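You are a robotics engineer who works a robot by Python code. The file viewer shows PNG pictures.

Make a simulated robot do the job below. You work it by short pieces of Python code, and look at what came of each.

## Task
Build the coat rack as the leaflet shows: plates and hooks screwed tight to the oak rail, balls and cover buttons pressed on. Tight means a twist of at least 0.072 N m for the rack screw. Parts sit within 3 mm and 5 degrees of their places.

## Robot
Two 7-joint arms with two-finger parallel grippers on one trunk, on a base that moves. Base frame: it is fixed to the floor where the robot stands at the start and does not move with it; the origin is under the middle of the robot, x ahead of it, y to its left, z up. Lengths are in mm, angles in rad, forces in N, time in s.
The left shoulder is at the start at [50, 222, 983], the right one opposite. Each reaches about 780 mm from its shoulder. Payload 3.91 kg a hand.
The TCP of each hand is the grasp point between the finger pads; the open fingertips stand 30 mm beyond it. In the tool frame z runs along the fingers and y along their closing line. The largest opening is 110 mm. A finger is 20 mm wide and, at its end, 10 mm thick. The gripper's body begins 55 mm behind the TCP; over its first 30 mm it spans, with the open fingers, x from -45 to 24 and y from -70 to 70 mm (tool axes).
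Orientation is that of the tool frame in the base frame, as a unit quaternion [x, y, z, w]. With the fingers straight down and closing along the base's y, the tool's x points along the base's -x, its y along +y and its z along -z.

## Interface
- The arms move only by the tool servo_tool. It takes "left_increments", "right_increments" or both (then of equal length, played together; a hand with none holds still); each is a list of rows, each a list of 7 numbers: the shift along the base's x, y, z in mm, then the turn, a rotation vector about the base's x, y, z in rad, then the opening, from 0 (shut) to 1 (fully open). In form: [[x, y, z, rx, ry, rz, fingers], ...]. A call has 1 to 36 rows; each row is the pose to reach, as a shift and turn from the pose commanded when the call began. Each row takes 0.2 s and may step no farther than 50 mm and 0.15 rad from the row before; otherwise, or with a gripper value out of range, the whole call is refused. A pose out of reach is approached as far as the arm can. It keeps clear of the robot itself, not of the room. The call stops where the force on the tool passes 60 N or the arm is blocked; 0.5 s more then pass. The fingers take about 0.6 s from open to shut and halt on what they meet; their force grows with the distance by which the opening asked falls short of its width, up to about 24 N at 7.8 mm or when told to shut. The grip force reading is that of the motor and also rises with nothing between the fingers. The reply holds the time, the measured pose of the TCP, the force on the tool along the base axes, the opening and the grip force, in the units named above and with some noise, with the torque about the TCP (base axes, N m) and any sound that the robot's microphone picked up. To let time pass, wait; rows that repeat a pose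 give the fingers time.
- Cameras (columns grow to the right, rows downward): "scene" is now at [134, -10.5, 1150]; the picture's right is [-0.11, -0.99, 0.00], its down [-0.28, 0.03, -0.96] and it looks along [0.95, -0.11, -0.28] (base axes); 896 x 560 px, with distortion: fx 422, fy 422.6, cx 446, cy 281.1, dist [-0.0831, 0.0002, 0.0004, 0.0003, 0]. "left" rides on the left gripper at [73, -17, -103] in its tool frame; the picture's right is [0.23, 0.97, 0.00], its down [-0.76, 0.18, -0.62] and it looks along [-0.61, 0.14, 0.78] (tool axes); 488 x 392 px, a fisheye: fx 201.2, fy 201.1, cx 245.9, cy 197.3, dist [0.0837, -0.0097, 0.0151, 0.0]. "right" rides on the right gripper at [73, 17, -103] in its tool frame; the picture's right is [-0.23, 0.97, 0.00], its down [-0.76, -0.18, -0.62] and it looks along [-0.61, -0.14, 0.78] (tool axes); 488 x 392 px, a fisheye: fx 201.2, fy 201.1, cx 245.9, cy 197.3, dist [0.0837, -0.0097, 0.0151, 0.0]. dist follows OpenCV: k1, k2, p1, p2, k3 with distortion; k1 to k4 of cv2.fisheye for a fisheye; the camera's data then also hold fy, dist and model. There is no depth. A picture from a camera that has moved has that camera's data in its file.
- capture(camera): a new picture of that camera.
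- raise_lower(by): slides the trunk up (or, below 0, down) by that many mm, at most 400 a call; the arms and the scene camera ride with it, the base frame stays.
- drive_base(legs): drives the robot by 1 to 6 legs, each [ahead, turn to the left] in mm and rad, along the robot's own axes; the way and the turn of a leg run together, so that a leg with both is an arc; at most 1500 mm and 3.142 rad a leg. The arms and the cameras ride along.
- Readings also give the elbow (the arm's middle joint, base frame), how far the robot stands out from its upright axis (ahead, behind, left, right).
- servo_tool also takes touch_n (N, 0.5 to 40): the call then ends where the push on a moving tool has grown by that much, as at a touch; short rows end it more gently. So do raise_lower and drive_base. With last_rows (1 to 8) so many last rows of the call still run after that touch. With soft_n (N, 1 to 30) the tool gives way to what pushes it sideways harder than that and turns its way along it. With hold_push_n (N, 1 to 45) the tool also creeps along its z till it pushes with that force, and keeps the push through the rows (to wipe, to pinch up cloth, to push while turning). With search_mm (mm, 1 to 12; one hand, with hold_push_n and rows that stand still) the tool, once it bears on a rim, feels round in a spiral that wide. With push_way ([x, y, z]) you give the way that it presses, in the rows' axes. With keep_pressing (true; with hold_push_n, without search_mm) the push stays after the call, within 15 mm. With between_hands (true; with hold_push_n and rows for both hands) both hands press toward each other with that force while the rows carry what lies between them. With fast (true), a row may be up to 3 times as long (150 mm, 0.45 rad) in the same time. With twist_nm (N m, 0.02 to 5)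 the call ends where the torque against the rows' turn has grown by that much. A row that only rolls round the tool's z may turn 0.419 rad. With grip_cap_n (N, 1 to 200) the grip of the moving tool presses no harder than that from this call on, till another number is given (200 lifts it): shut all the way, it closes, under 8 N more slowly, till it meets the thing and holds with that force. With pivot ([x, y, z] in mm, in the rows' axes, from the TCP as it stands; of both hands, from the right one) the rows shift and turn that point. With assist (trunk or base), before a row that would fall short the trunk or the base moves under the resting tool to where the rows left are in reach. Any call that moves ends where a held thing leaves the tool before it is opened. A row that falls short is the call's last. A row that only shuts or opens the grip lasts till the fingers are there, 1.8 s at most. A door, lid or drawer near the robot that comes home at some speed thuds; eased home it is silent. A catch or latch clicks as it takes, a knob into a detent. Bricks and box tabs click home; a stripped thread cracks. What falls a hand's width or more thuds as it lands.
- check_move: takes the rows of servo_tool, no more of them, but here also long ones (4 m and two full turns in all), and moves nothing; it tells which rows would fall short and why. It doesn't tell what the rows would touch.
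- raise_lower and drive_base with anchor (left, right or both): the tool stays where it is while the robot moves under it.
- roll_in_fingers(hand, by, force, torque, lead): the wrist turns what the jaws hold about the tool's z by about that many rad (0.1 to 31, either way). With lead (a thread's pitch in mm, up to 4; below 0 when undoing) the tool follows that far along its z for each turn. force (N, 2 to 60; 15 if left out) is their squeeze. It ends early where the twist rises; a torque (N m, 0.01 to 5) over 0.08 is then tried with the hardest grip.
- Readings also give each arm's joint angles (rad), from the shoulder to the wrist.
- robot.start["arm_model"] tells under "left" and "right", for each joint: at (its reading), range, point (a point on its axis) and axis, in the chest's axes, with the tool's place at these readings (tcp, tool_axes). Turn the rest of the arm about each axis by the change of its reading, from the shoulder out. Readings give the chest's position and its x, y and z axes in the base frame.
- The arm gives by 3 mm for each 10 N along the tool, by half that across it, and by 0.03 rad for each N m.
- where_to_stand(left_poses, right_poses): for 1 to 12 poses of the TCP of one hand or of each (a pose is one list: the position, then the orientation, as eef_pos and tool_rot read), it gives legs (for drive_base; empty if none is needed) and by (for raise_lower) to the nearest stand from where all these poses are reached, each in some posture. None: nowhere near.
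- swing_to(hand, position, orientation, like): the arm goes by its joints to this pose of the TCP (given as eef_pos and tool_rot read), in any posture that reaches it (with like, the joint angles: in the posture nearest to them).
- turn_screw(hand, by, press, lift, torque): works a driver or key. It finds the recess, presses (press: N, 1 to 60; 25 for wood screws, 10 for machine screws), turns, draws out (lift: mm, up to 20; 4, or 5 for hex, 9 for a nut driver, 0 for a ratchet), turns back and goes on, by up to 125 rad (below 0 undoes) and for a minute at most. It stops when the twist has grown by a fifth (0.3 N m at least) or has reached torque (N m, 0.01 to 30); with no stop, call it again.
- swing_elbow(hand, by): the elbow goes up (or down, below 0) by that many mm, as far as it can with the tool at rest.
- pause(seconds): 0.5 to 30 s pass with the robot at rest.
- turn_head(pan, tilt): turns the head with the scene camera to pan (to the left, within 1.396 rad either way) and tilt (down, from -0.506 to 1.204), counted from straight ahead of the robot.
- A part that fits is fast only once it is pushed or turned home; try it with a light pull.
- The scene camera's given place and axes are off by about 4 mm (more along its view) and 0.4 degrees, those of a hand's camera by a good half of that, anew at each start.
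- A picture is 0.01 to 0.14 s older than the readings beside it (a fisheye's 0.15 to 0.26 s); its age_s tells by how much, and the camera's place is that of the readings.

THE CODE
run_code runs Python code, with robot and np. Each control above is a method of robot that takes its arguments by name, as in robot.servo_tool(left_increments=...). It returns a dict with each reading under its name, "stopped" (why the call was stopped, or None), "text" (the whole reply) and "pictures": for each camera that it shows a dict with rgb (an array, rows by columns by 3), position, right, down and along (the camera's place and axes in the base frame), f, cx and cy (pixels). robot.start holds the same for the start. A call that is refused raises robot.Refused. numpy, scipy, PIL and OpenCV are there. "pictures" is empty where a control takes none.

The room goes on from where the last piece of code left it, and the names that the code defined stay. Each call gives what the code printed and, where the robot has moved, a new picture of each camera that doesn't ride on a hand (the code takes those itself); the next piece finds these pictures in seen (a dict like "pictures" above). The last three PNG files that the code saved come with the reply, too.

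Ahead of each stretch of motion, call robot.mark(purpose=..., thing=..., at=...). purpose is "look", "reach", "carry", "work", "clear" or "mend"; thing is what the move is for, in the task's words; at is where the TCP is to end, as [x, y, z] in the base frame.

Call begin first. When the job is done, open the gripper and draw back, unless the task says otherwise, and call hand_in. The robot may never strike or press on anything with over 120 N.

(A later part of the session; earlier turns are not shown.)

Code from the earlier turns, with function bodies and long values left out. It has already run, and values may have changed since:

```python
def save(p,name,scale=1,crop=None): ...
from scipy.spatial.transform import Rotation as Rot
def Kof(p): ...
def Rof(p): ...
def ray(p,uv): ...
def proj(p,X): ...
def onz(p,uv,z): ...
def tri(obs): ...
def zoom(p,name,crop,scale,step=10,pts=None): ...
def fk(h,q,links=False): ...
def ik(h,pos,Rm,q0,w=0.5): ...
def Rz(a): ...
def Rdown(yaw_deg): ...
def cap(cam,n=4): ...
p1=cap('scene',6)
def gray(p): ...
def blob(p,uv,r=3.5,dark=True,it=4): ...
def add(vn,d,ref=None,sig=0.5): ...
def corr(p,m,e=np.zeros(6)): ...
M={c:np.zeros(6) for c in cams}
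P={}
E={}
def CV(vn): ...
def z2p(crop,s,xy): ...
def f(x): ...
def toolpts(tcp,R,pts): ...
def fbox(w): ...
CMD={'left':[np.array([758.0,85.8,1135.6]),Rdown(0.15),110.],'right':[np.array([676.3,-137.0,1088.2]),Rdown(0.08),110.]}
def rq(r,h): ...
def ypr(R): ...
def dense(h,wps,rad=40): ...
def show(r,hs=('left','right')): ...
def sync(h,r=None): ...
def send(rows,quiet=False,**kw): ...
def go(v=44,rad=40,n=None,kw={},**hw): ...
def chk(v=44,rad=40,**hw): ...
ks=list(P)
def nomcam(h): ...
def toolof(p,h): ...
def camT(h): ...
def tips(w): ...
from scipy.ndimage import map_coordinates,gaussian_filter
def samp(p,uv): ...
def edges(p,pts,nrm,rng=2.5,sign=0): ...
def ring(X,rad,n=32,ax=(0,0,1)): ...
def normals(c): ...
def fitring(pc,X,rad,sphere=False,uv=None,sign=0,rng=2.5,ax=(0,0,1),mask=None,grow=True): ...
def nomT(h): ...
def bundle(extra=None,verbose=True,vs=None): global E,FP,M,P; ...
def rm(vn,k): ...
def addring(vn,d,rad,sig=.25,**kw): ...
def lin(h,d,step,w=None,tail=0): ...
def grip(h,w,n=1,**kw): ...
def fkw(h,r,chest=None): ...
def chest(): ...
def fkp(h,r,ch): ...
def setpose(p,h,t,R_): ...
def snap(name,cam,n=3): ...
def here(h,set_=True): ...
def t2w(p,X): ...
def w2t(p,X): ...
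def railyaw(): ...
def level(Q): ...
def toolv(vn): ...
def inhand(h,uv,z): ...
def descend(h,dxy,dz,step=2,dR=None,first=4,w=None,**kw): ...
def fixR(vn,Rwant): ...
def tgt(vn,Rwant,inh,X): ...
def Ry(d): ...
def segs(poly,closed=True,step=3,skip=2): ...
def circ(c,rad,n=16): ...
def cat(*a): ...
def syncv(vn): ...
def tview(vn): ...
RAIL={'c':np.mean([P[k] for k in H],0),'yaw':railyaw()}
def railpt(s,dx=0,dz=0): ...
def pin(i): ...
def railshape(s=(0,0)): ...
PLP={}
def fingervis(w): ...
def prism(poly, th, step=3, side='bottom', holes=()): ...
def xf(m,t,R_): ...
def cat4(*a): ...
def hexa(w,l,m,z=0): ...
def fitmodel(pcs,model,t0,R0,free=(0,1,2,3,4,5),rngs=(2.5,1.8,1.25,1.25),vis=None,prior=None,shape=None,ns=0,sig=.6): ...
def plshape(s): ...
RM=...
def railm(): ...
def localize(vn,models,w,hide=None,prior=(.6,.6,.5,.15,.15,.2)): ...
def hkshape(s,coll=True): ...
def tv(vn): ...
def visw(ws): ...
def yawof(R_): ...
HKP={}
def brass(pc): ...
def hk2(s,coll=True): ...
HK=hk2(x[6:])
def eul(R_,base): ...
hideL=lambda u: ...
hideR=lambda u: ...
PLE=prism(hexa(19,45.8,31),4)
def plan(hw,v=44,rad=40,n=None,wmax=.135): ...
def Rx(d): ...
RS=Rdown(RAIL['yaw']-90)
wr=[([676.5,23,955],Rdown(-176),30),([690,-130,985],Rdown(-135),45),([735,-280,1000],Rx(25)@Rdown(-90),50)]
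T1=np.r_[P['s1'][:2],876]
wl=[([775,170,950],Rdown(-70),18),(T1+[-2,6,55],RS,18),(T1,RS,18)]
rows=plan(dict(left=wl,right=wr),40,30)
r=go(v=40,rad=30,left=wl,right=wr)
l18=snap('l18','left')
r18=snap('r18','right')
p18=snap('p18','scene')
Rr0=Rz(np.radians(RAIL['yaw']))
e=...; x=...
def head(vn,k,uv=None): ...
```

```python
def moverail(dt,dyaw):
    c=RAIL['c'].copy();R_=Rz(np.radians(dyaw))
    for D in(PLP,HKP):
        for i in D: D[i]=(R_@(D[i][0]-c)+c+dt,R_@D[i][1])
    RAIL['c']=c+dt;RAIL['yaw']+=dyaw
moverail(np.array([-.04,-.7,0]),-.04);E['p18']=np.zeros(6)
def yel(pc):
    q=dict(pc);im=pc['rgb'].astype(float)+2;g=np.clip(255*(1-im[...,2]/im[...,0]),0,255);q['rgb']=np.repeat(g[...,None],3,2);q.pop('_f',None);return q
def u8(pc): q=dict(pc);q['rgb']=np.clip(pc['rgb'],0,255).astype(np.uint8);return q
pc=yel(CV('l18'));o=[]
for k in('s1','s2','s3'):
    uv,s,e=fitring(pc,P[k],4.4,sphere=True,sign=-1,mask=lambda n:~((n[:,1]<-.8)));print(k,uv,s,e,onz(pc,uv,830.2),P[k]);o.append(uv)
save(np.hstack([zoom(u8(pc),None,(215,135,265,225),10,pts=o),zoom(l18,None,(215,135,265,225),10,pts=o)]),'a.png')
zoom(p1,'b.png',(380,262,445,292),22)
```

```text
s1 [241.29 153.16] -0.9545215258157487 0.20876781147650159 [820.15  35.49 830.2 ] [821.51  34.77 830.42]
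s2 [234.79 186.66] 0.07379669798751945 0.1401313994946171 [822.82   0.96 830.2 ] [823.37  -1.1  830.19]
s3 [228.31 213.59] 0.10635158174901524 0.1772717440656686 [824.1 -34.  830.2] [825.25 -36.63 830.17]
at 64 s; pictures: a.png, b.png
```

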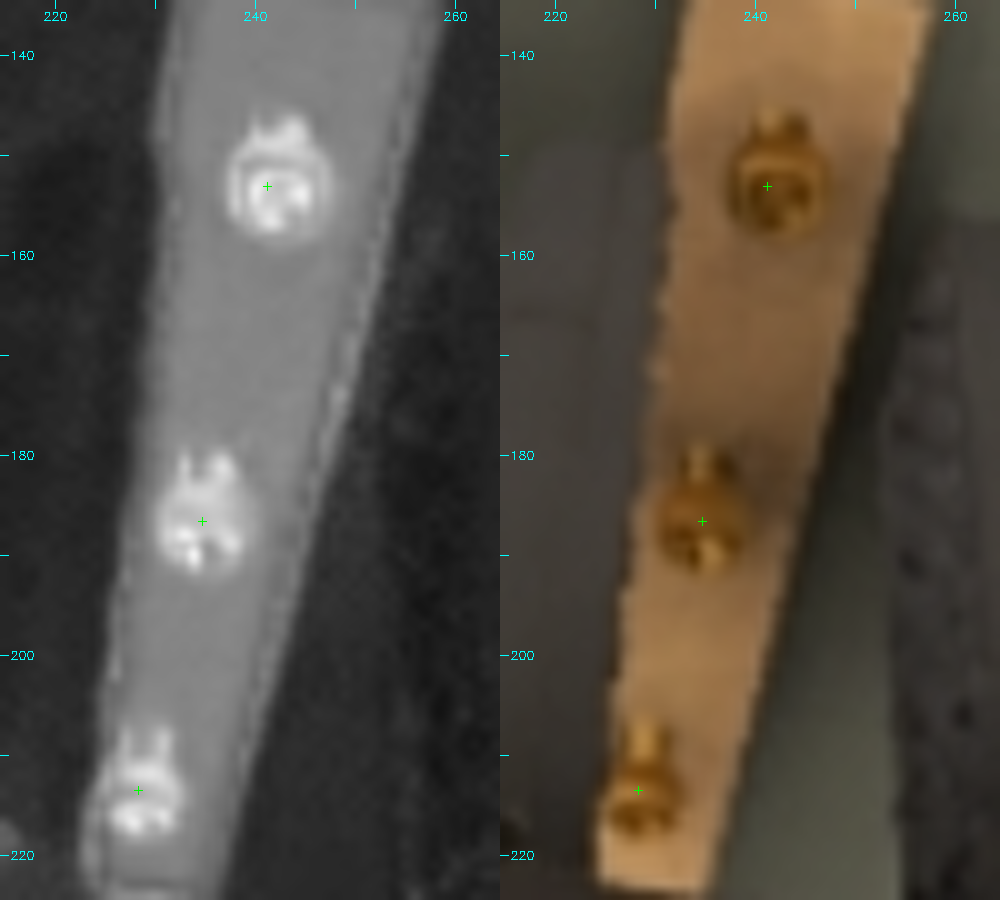

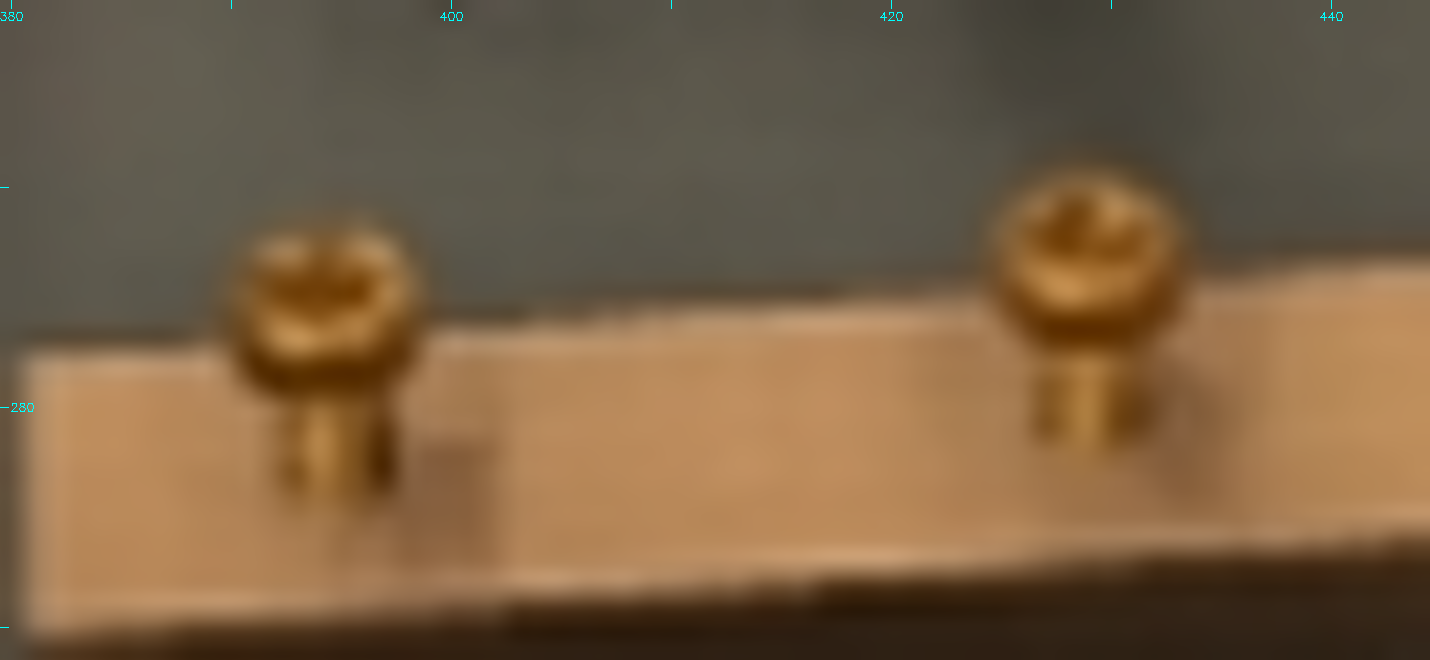

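```python
def disc(pc,X,rad=4.5,rng=3.,lo=140,hi=175,uv0=None,shank=True):
    im=pc['rgb'].astype(float)+2;g=np.clip((255*(1-im[...,2]/im[...,0])-lo)/(hi-lo),0,1)
    X=np.array(X,float);c0=proj(pc,X);ax=X-pc['position']
    ins=np.vstack([proj(pc,ring(X,rr,32,ax)) for rr in(rad-.5,rad-1.1)])-c0;out=np.vstack([proj(pc,ring(X,rr,32,ax)) for rr in(rad+.5,rad+1.1)])-c0
    sd=proj(pc,X-[0,0,8])-c0
    if shank and np.linalg.norm(sd)>2:
        sd/=np.linalg.norm(sd);k=(out@sd)/np.linalg.norm(out,axis=1)<.78;ins=ins[k];out=out[k]
    if uv0 is not None: c0=np.array(uv0,float)
    best=None
    for st,rg in((.5,rng),(.1,.6)):
        t=np.arange(-rg,rg+.01,st);G=np.stack(np.meshgrid(t,t),-1).reshape(-1,2)+c0
        def S(o): u=G[:,None]+o[None];return map_coordinates(g,[u[...,1],u[...,0]],order=1,mode='nearest').mean(1)
        sc=S(ins)-S(out);w=np.clip(sc-(sc.max()-.03),0,None);c0=(G*w[:,None]).sum(0)/w.sum()
    return c0,sc.max()
SV={'s1':['p1','l2','l3','l7','l18'],'s2':['p1','l2','l7','l8','l18'],'s3':['p1','l2','l7','l8','l18'],'s4':['p1','l2','r18','p18'],'s5':['p1','l2','r18','l7'],'s6':['p1','r2','r18']}
for k,vs in SV.items():
    o=[(CV(v),disc(CV(v),P[k])[0]) for v in vs];X,e=tri(o);print(k,X,np.array(e).tolist());P[k]=X
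```

```text
s1 [821.71  34.57 827.39] [[0.4, -0.1], [0.4, -0.5], [0.4, -1.0], [-0.0, 0.6], [0.5, 0.1]]
s2 [823.51  -1.3  827.64] [[0.1, -0.3], [0.6, -0.6], [0.1, 0.0], [-0.6, 0.2], [0.1, -0.1]]
s3 [825.5  -37.15 827.65] [[-0.0, -0.3], [0.5, -0.3], [0.4, -0.1], [-0.7, -0.2], [0.2, 0.1]]
s4 [827.39 -73.07 827.7 ] [[0.2, -0.1], [0.5, -0.4], [0.1, -0.0], [0.1, -0.2]]
s5 [ 829.37 -109.08  828.12] [[0.2, -0.4], [0.1, -0.2], [-0.1, 0.1], [0.3, 0.2]]
s6 [ 831.2  -144.81  827.77] [[-0.1, -0.3], [-0.2, 0.2], [-0.2, 0.1]]
at 64 s; pictures: none, as the robot has not moved
```

```python
RS=Rdown(RAIL['yaw']-90)
def pickscrew(k,vn):
    pc=CV(vn);uv,sc=disc(pc,P[k]);X=onz(pc,uv,827.7);print(k,'seen',X,'map',P[k],sc)
    assert np.linalg.norm(X-P[k])<2.5
    here('left');T=X-RS@[0,-.2,26.6]
    robot.mark(purpose='reach',thing='screw',at=list(T.round(1)))
    go(v=10,left=[(T+[0,0,10],RS,17),(T,RS,16)],kw=dict(quiet=True));print('err',here('left',0)[0]-T)
    return grip('left',0,grip_cap_n=14)
r=pickscrew('s1','l18')
l19=snap('l19','left')
save(np.hstack([zoom(l19,None,(215,135,275,205),12,pts=proj(CV('l19'),P['s1'])),zoom(u8(yel(l19)),None,(215,135,275,205),12)]),'a.png')
```

```text
s1 seen [821.27  34.63 827.7 ] map [821.71  34.57 827.39] 0.7524065795922408
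err [-0.05  0.53  0.68]
t 65.5 stopped: None
  left pos [821.4, 35.1, 854.5] cmd [821.5  34.6 854.3] ypr [-88.38  -0.16   0.  ] F [0.5, 0.2, 0.5] T [-0.01, -0.05, 0.02] w 8.3 g 18.9 q [1.82, 0.31, -1.71, 1.52, 1.82, -1.52, -0.36]
  > left joints allow a turn about the tool's z of: [2.618, -3.84]
at 66 s; pictures: scene, a.png
```

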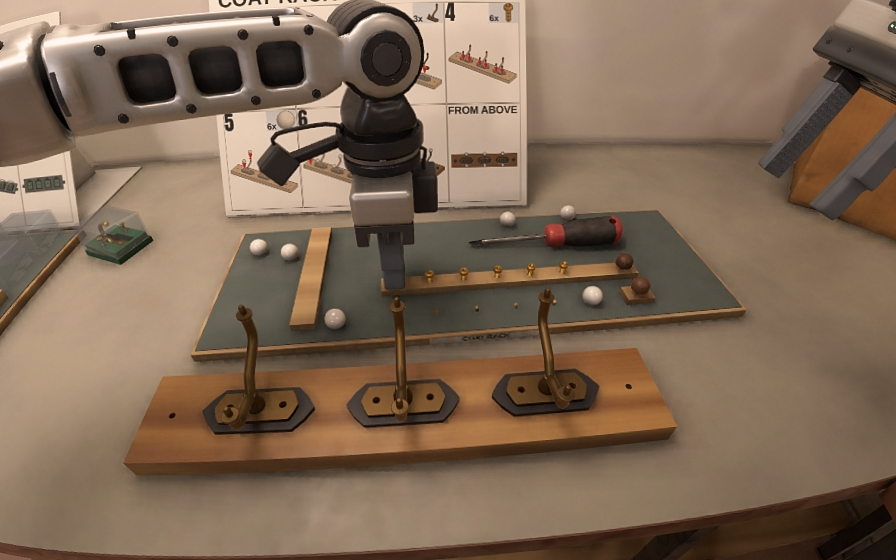

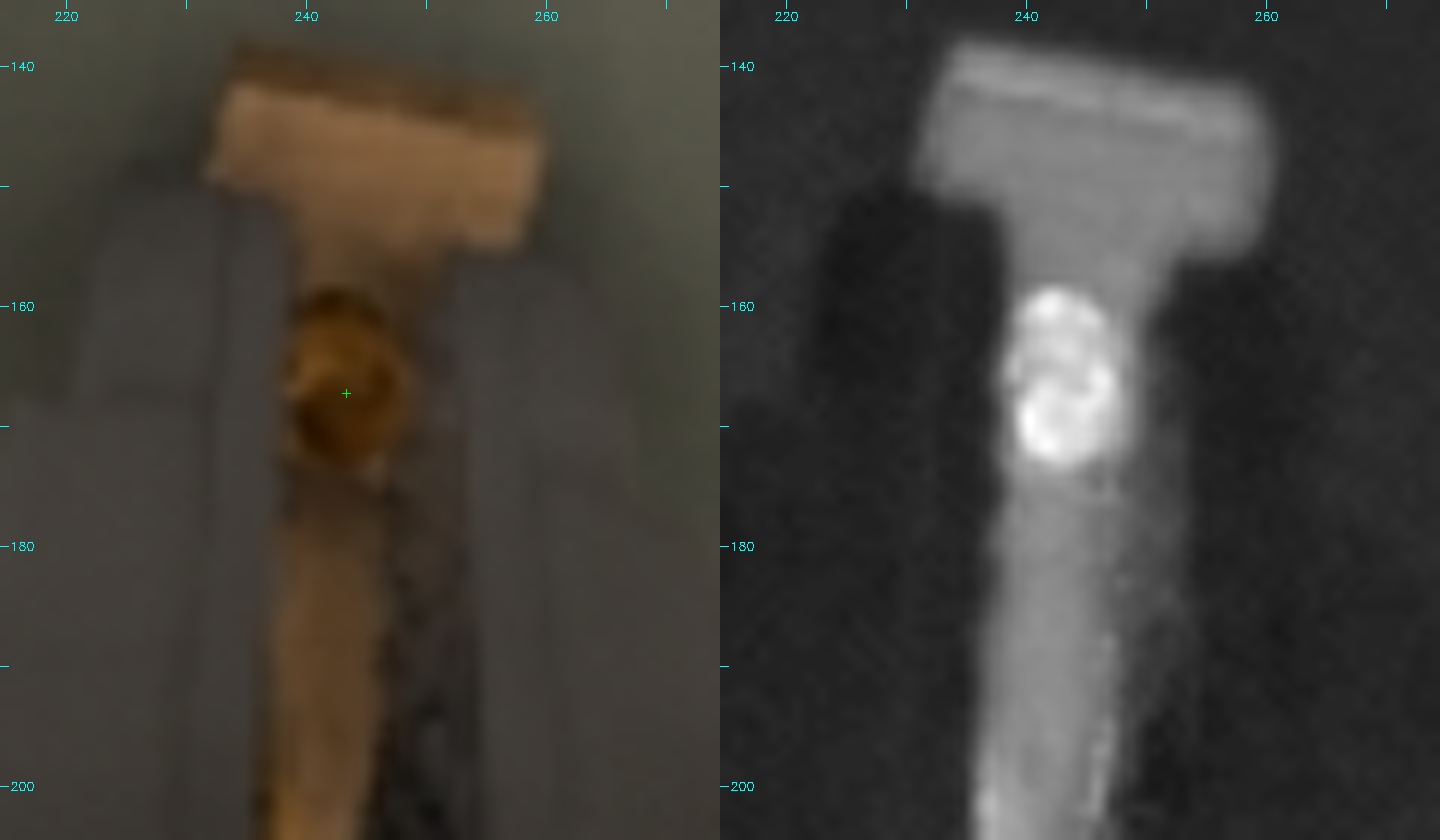

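```python
HS=[136,94,21,-21,-94,-136]
def hole(j):
    i=j//2;t,R_=HKP[i];a=t+R_@[0,21 if j%2==0 else -21,0];b=railpt(HS[j]);return np.r_[(a[:2]*.6+b[:2]*.4),RAIL['c'][2]+7.7]
def carryscrew(j,zt=877):
    here('left');p_=CMD['left'][0];T=np.r_[hole(j)[:2],zt]-RS@[-.3,-.2,0]
    robot.mark(purpose='carry',thing='screw',at=list((T-[0,0,15]).round(1)))
    mid=np.r_[p_[:2]+(T[:2]-p_[:2])*.35,945]
    return go(v=38,rad=28,left=[(p_+[0,0,40],RS,0),(mid,RS,0),(np.r_[T[:2],955],RS,0),(T,RS,0)],kw=dict(quiet=True))
r=carryscrew(0);show(r,['left'])
l20=snap('l20','left');p20=snap('p20','scene')
save(np.hstack([zoom(l20,None,(205,115,285,205),10,pts=proj(CV('l20'),[hole(0)])),zoom(u8(yel(l20)),None,(205,115,285,205),10)]),'a.png')
zoom(p20,'b.png',(150,340,330,450),8)
zoom(l20,'c.png',(100,0,400,250),4)
```

```text
t 68.0 stopped: None
  left pos [673.0, 159.3, 876.9] cmd [672.8 158.8 877. ] ypr [-88.38  -0.16  -0.16] F [-0.5, 0.4, -0.1] T [0.02, -0.01, 0.02] w 8.3 g 18.4 q [1.95, 0.88, -1.64, 2.28, 1.9, -1.58, -0.14]
  > left joints allow a turn about the tool's z of: [2.967, -3.491]
at 68 s; pictures: scene, a.png, b.png, c.png
```

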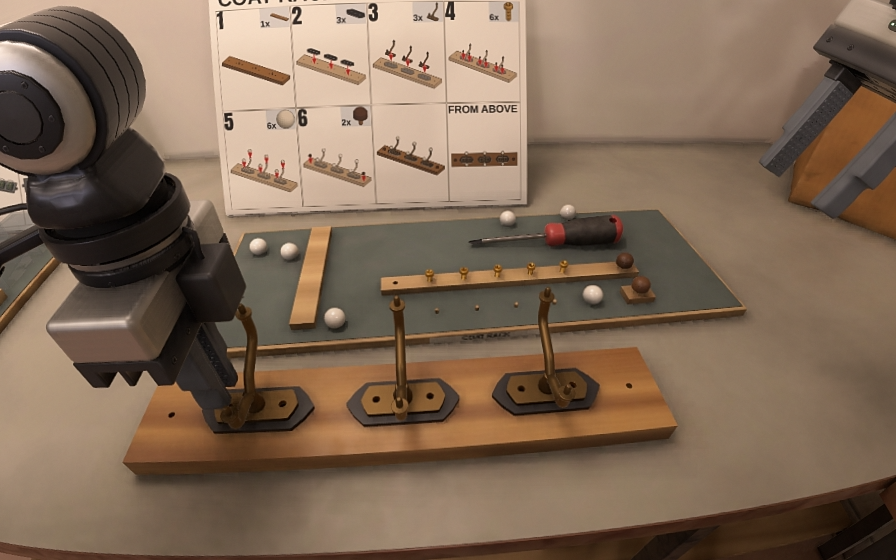

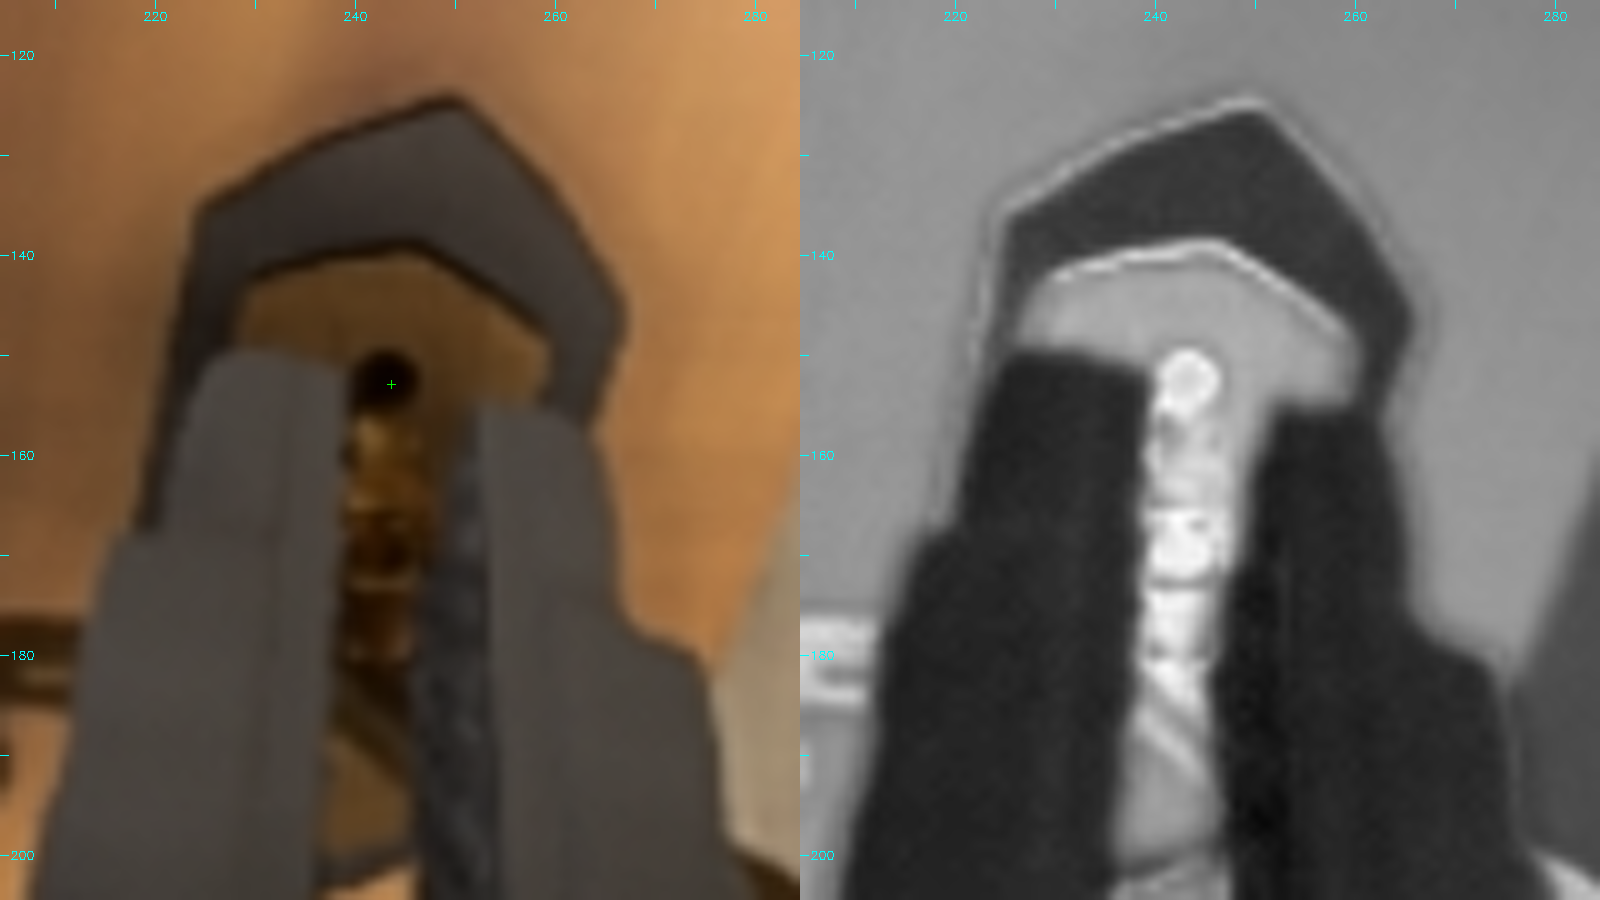

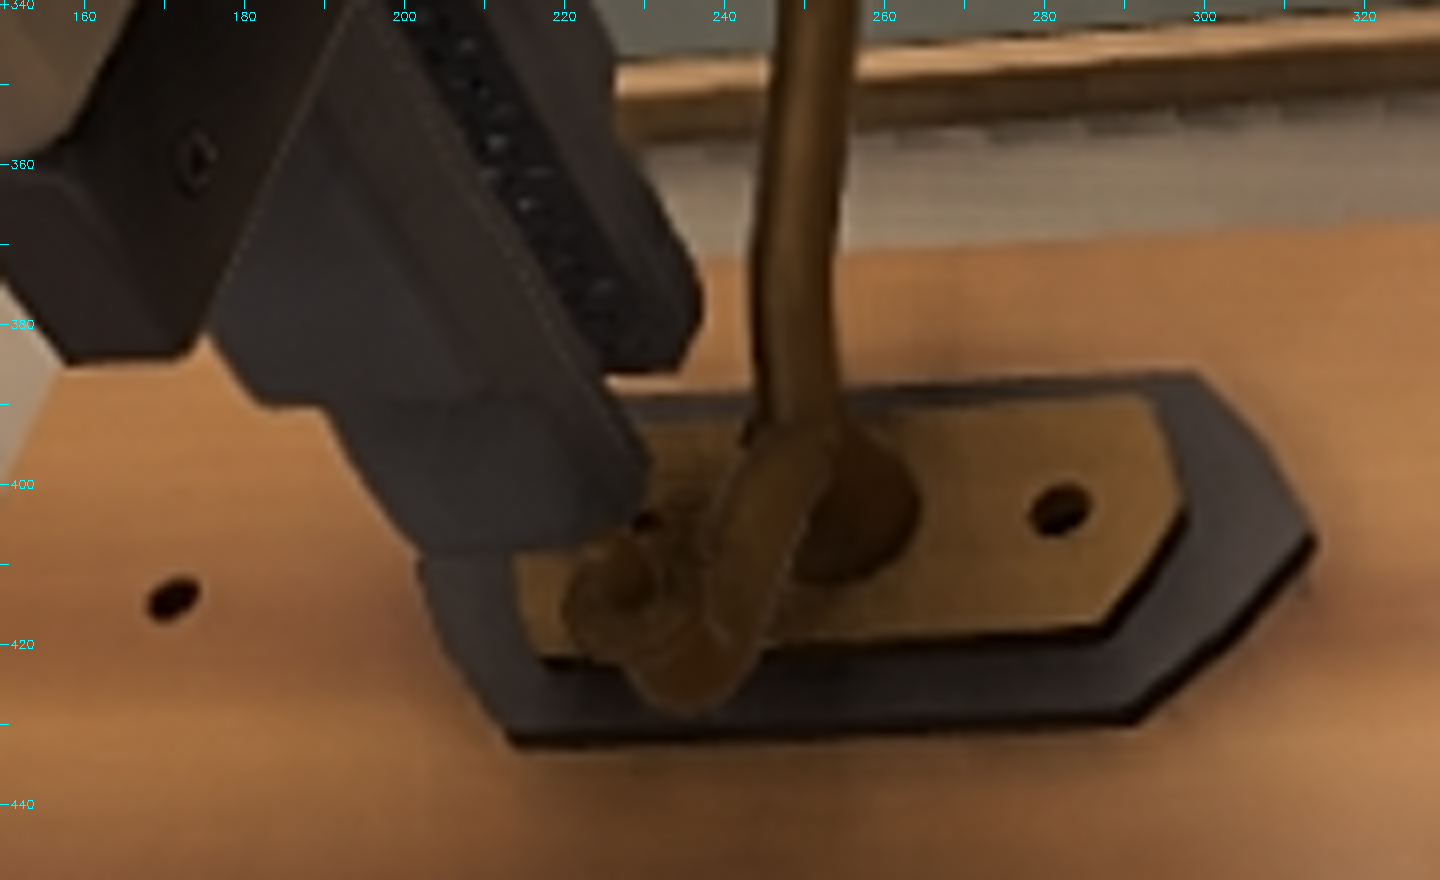

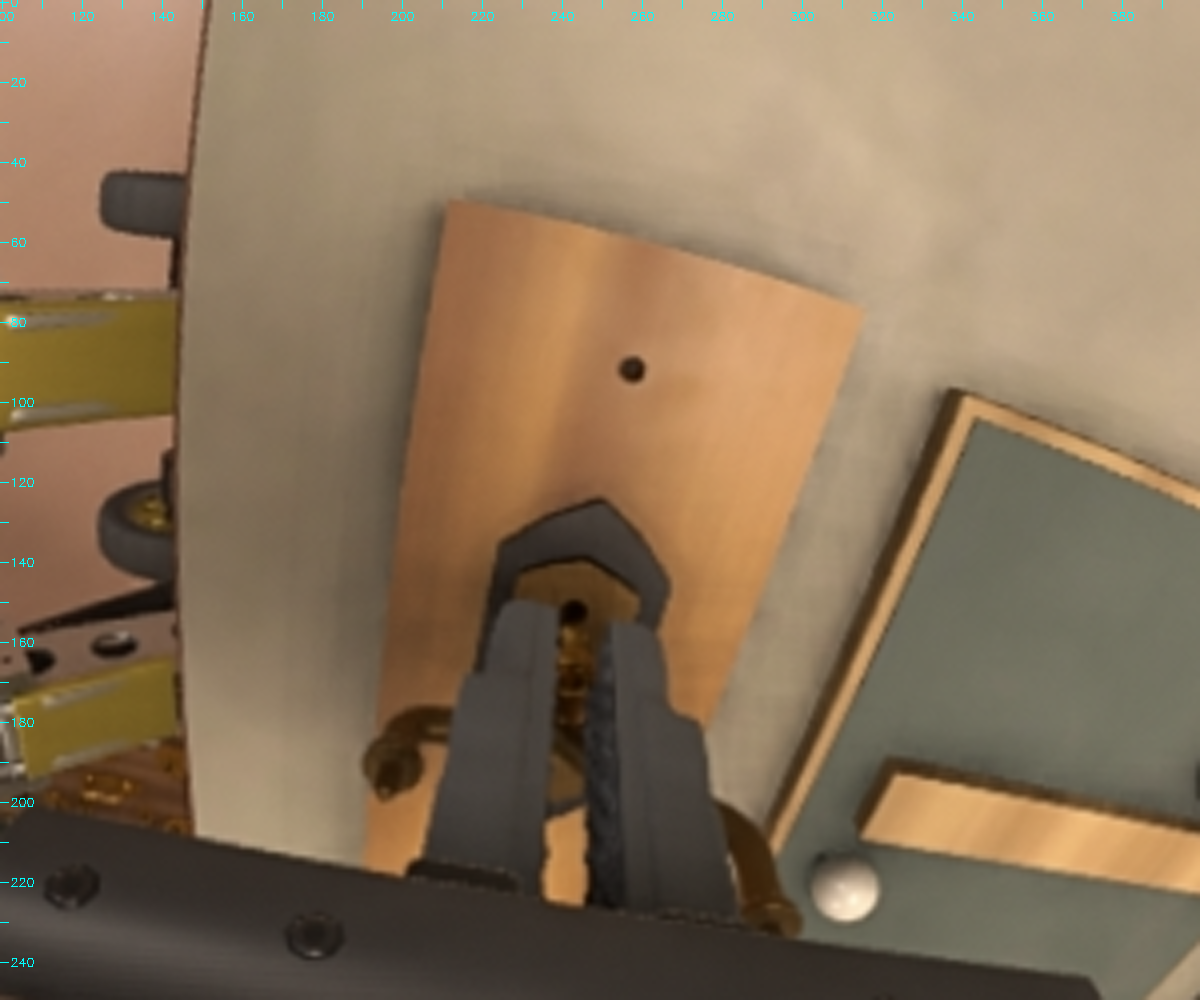

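```python
ct=tv('l20')
def scr(x0,tilt=0,L=14):
    c=np.array([x0,-.2,27.2]);a=np.array([np.sin(np.radians(tilt)),0,np.cos(np.radians(tilt))])
    return np.vstack([ring(c-1.2*a,4.4,16,a),ring(c+(1.7+L)*a,2.2,12,a)])
print(w2t(l19,P['s1']),w2t(l19,[821.27,34.63,827.7]))
save(np.hstack([zoom(l19,None,(228,145,258,180),22,pts=proj(ct,scr(-.5))),zoom(l20,None,(228,145,258,180),22,pts=proj(ct,scr(-.5))),zoom(l20,None,(228,145,258,180),22)]),'a.png')
X=localize('l20',[railm(),(PLE,)+PLP[0]],8.3)
print(fitring(CV('l20'),hole(0),2.75,sign=1),proj(CV('l20'),hole(0)),onz(CV('l20'),fitring(CV('l20'),hole(0),2.75,sign=1)[0],hole(0)[2]),hole(0),railpt(136))
print(toolv('l20')[0])
```

```text
[-0.58  0.51 26.77] [-0.51  0.07 26.46]
l20 loc [-0.62  0.19 -0.    0.01  0.02 -0.03] res 0.092 82
(array([242.83, 152.98]), np.float64(0.3622257325689339), np.float64(0.16518763962504143)) [243.   152.55] [672.56 158.06 826.83] [672.59 158.49 826.83] [672.41 158.6  819.13]
[672.67 158.55 877.24]
at 68 s; pictures: a.png
```

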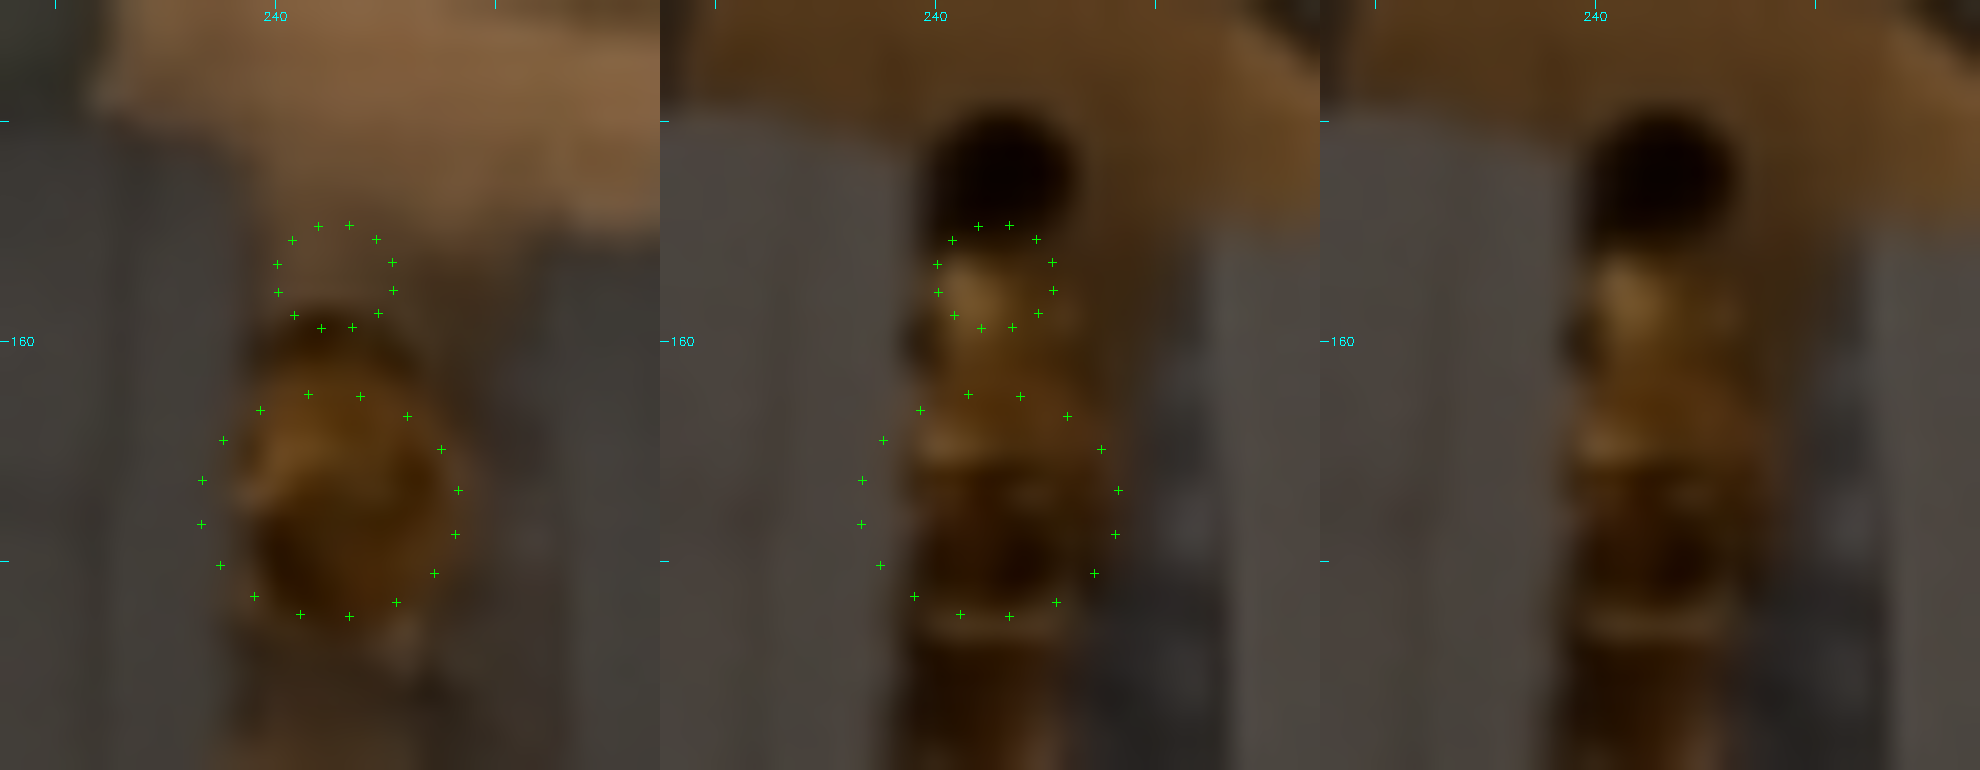

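```python
def setscrew(j,vn,inh=(-.5,-.2),zend=857):
    d=tgt(vn,RS,[inh[0],inh[1],0],hole(j));z0=toolv(vn)[0][2];print('corr',d[:2])
    assert np.abs(d[:2]).max()<2.5
    zs=[2.2,4.2]+list(np.arange(5.6,z0-zend,1.3))
    r=descend('left',d,0,step=zs,dR=fixR(vn,RS),touch_n=3);t,R_=here('left',0);print('tcp',t,ypr(R_));return r
r=setscrew(0,'l20')
l21=snap('l21','left')
save(np.hstack([zoom(l21,None,(205,115,285,205),10,pts=proj(CV('l21'),[hole(0)]))]),'a.png')
```

```text
corr [0.11 0.44]
t 71.7 stopped: stopped in row 14 (left hand): the force on the tool changed by as much as was asked; the commanded pose now lies on the row's line, as far along as the tool got
  left pos [672.8, 157.8, 858.9] cmd [672.8 157.8 858.9] ypr [-88.38  -0.16   0.  ] F [0.8, 0.1, 0.3] T [-0.02, 0.01, -0.01] w 8.4 g 14.7 q [1.92, 0.88, -1.68, 2.3, 1.84, -1.54, -0.14]
  > left joints allow a turn about the tool's z of: [2.793, -3.142]
  > stopped in row 14 (left hand): the force on the tool changed by as much as was asked; the commanded pose now lies on the row's line, as far along as the tool got
tcp [672.55 158.66 858.47] [-88.32  -0.08   0.05]
at 72 s; pictures: scene, a.png
```

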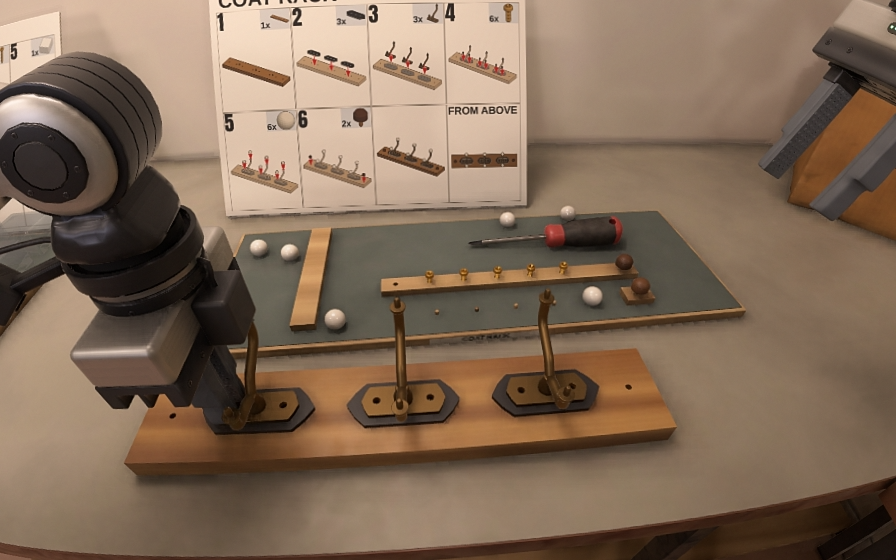

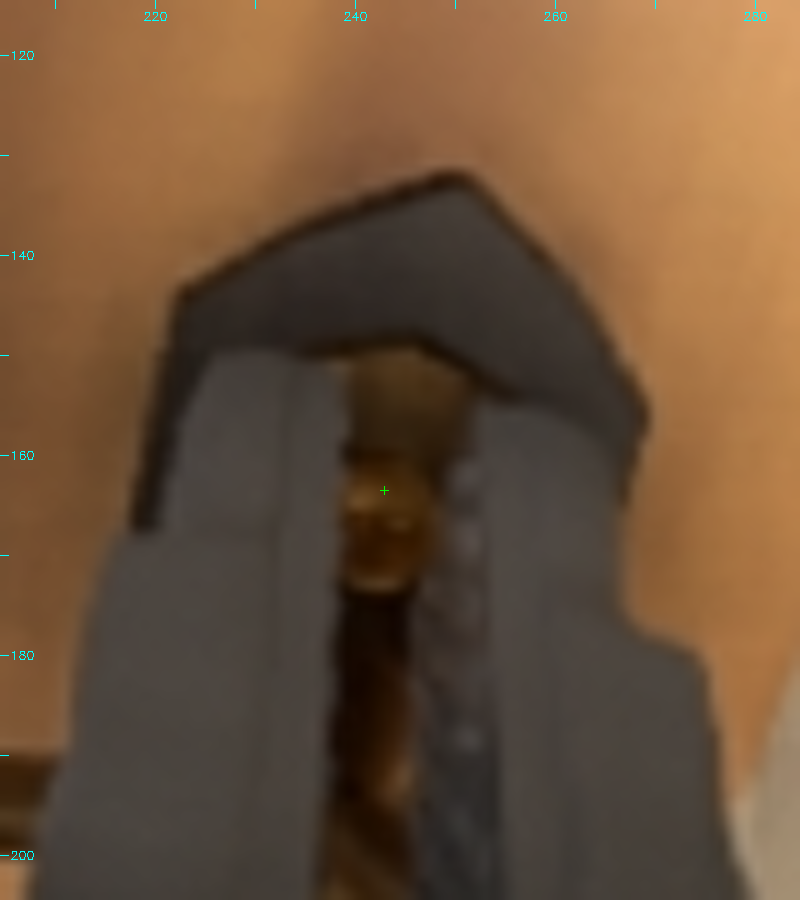

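```python
def toscrew(k):
    here('left');p_=CMD['left'][0];T=np.r_[P[k][:2],872]
    robot.mark(purpose='clear',thing='screw',at=list((p_+[0,0,80]).round(1)))
    grip('left',16,quiet=True)
    robot.mark(purpose='reach',thing='screw',at=list((T-[0,0,17.7]).round(1)))
    mid=np.r_[p_[:2]+(T[:2]-p_[:2])*.6,945]
    return go(v=40,rad=25,left=[(np.r_[p_[:2],950],RS,17),(mid,RS,17),(T+[0,0,35],RS,17),(T,RS,17)],kw=dict(quiet=True))
r=toscrew('s2')
l22=snap('l22','left');p22=snap('p22','scene')
zoom(p22,'a.png',(190,370,330,440),10)
r=pickscrew('s2','l22')
l23=snap('l23','left')
print(w2t(l23,P['s2']))
save(np.hstack([zoom(l19,None,(228,145,258,180),22,pts=proj(ct,scr(-.5))),zoom(l23,None,(228,145,258,180),22,pts=proj(ct,scr(-.5)))]),'b.png')
```

```text
s2 seen [823.33  -1.14 827.7 ] map [823.51  -1.3  827.64] 0.7809563665765616
err [-0.47  1.03  0.43]
t 76.8 stopped: None
  left pos [823.9, -0.6, 855.0] cmd [823.5  -1.1 854.3] ypr [-87.89  -0.16   0.  ] F [0.4, -0.4, 0.4] T [-0.02, 0.02, 0.01] w 8.4 g 17.6 q [1.82, 0.19, -1.71, 1.42, 1.83, -1.52, -0.34]
  > left joints allow a turn about the tool's z of: [2.618, -3.84]
[-0.76  0.42 27.58]
at 77 s; pictures: scene, a.png, b.png
```

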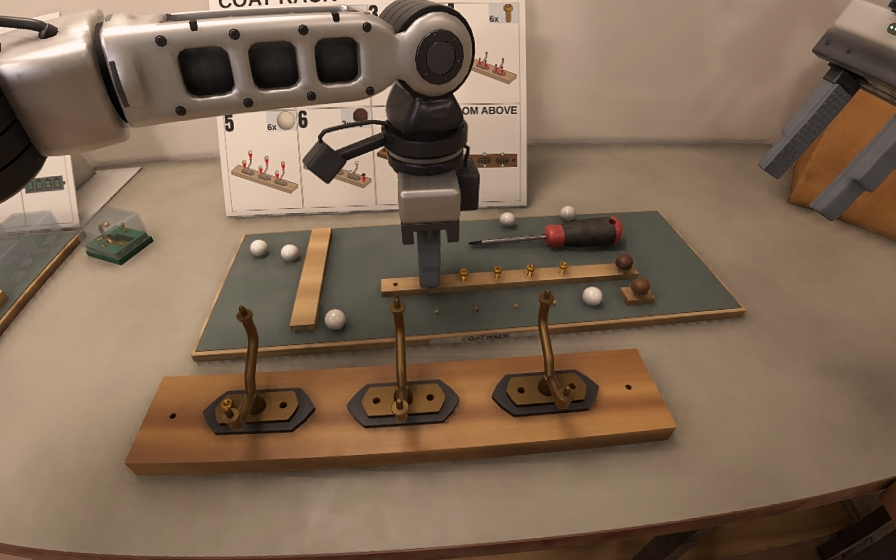

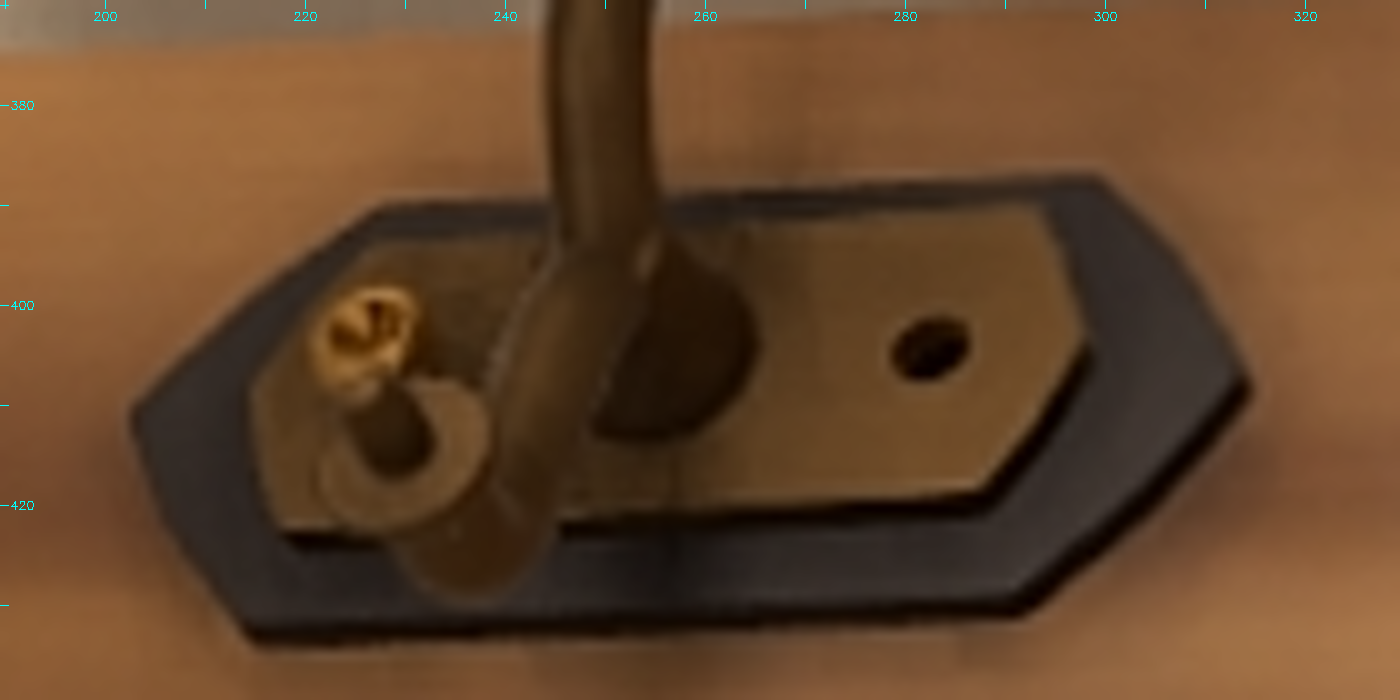

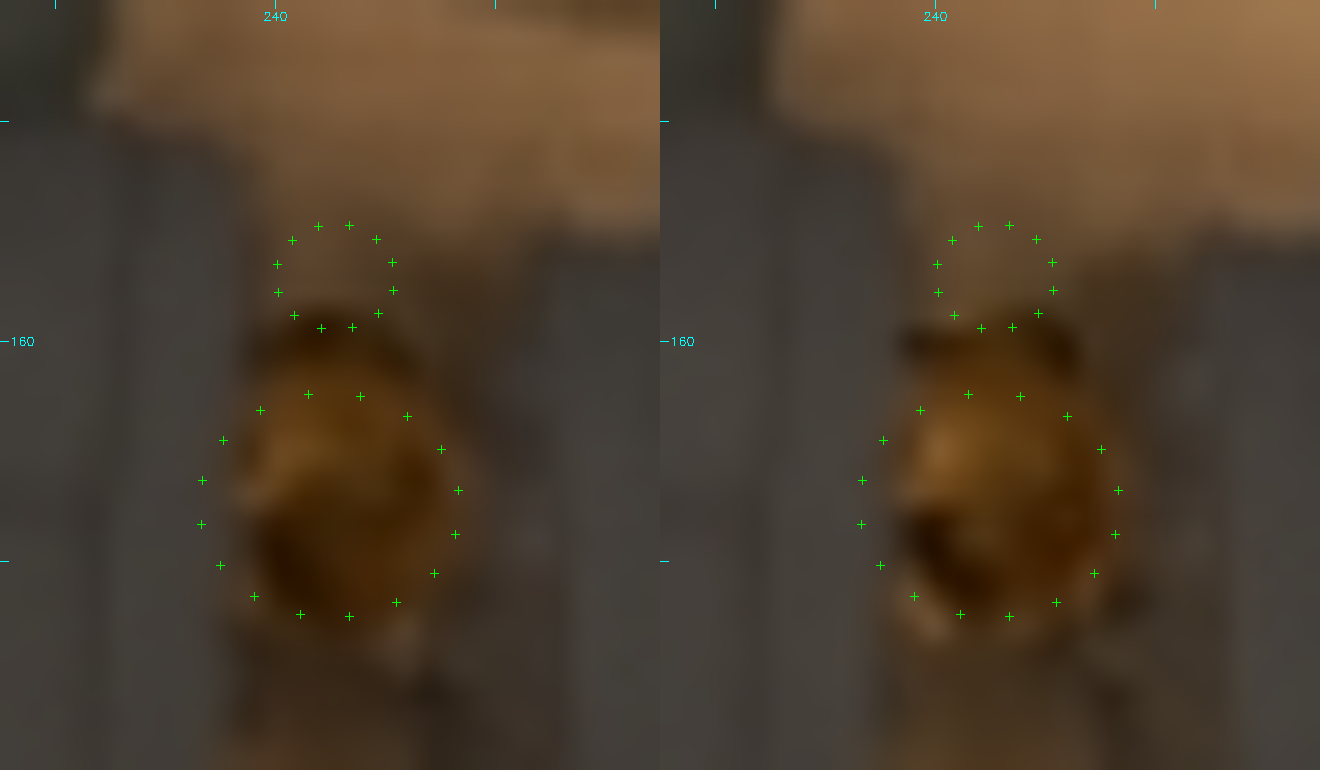

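```python
def lookhole(j,vn):
    pc=snap(vn,'left');i=j//2
    X=localize(vn,[railm()]+[(PLE,)+PLP[k] for k in PLP],8.3,hide=lambda u:(np.abs(u[:,0]-243)<6)&(u[:,1]>150))
    c_=CV(vn);uv,s,e=fitring(c_,hole(j),2.75,sign=1,rng=1.8,mask=lambda n:n[:,1]<.3);print('hole seen',onz(c_,uv,hole(j)[2])-hole(j),s,e,'tcp',toolv(vn)[0])
    save(np.hstack([zoom(pc,None,(160,40,340,230),4,pts=proj(c_,X)*0+proj(corr(pc,M['left']),X))[:760],zoom(pc,None,(228,142,258,180),20,pts=np.vstack([proj(tv(vn),scr(-.5)),proj(c_,ring(hole(j),2.75,12))]))]),'a.png')
r=carryscrew(1,876);lookhole(1,'l24')
```

```text
l24 loc [-0.26 -0.11 -0.58 -0.02 -0.01 -0.23] res 0.149 128
hole seen [ 0.29 -0.01  0.  ] -0.03882790745255391 0.19962418474781338 tcp [674.56 115.64 876.1 ]
at 79 s; pictures: scene, a.png
```

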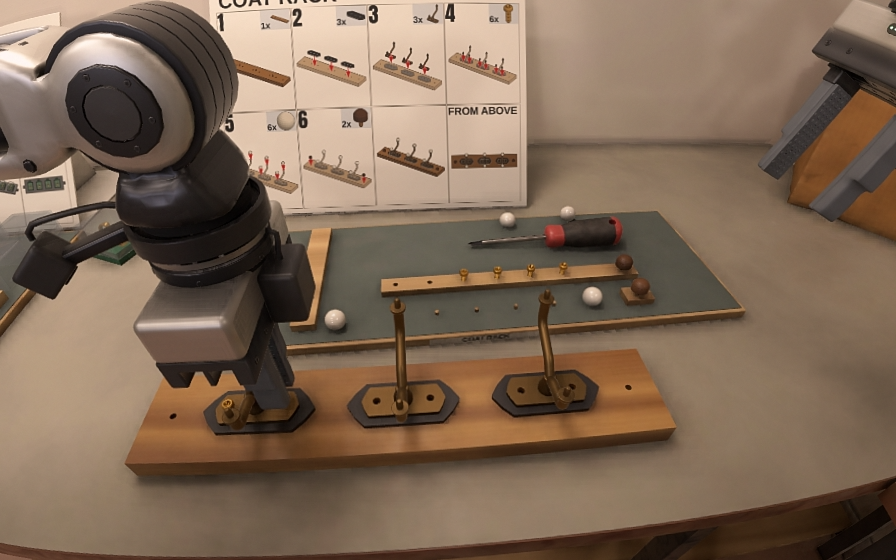

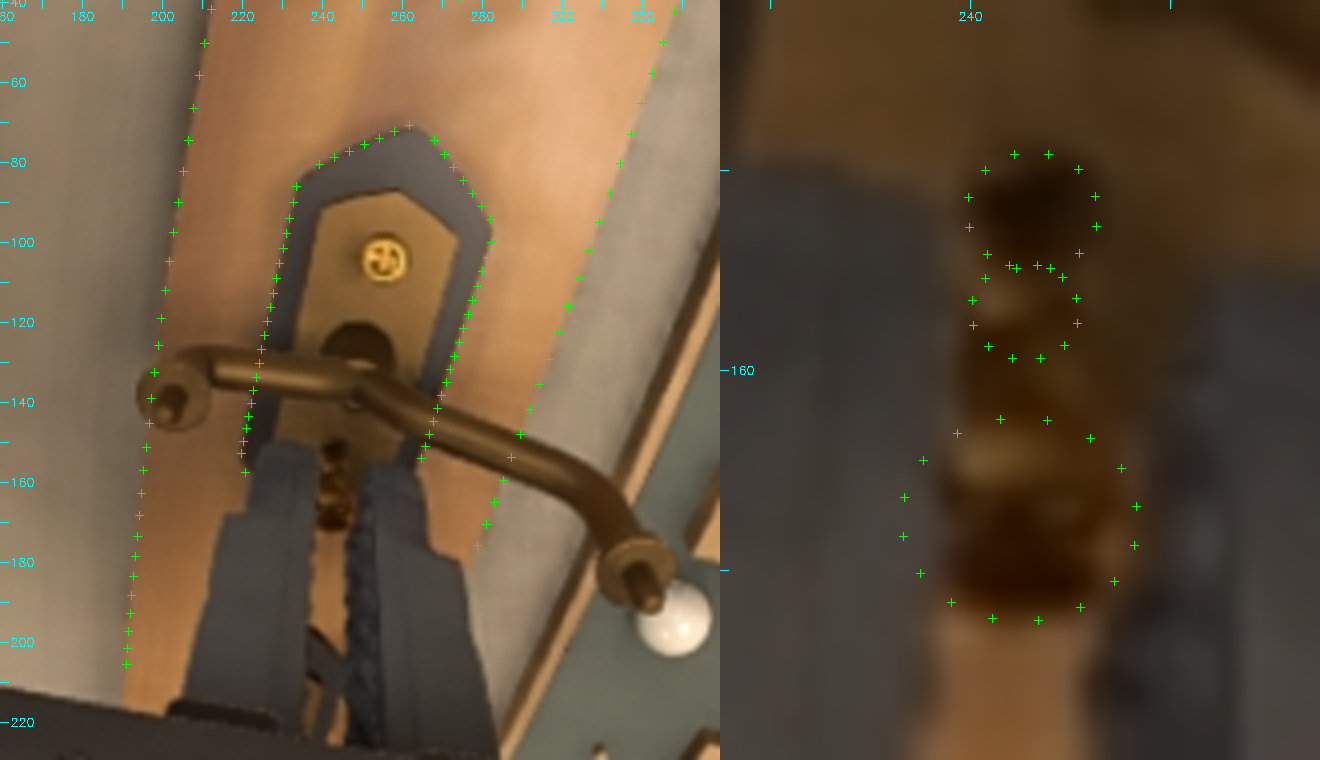

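```python
r=setscrew(1,'l24',inh=(-.4,-.25))
l25=snap('l25','left')
zoom(l25,'a.png',(195,85,295,205),7,pts=proj(CV('l25'),[hole(1)]))
```

```text
corr [-0.21  1.28]
t 82.5 stopped: stopped in row 13 (left hand): the force on the tool changed by as much as was asked; the commanded pose now lies on the row's line, as far along as the tool got
  left pos [675.4, 117.7, 858.4] cmd [675.4 117.7 858.4] ypr [-88.54   0.16  -0.16] F [-0.1, 0.5, 0.3] T [-0.01, -0.01, 0.02] w 8.4 g 16.9 q [1.9, 0.72, -1.66, 2.25, 1.84, -1.52, -0.04]
  > left joints allow a turn about the tool's z of: [2.967, -3.491]
  > stopped in row 13 (left hand): the force on the tool changed by as much as was asked; the commanded pose now lies on the row's line, as far along as the tool got
tcp [674.27 117.23 858.3 ] [-88.44   0.16  -0.08]
at 82 s; pictures: scene, a.png
```

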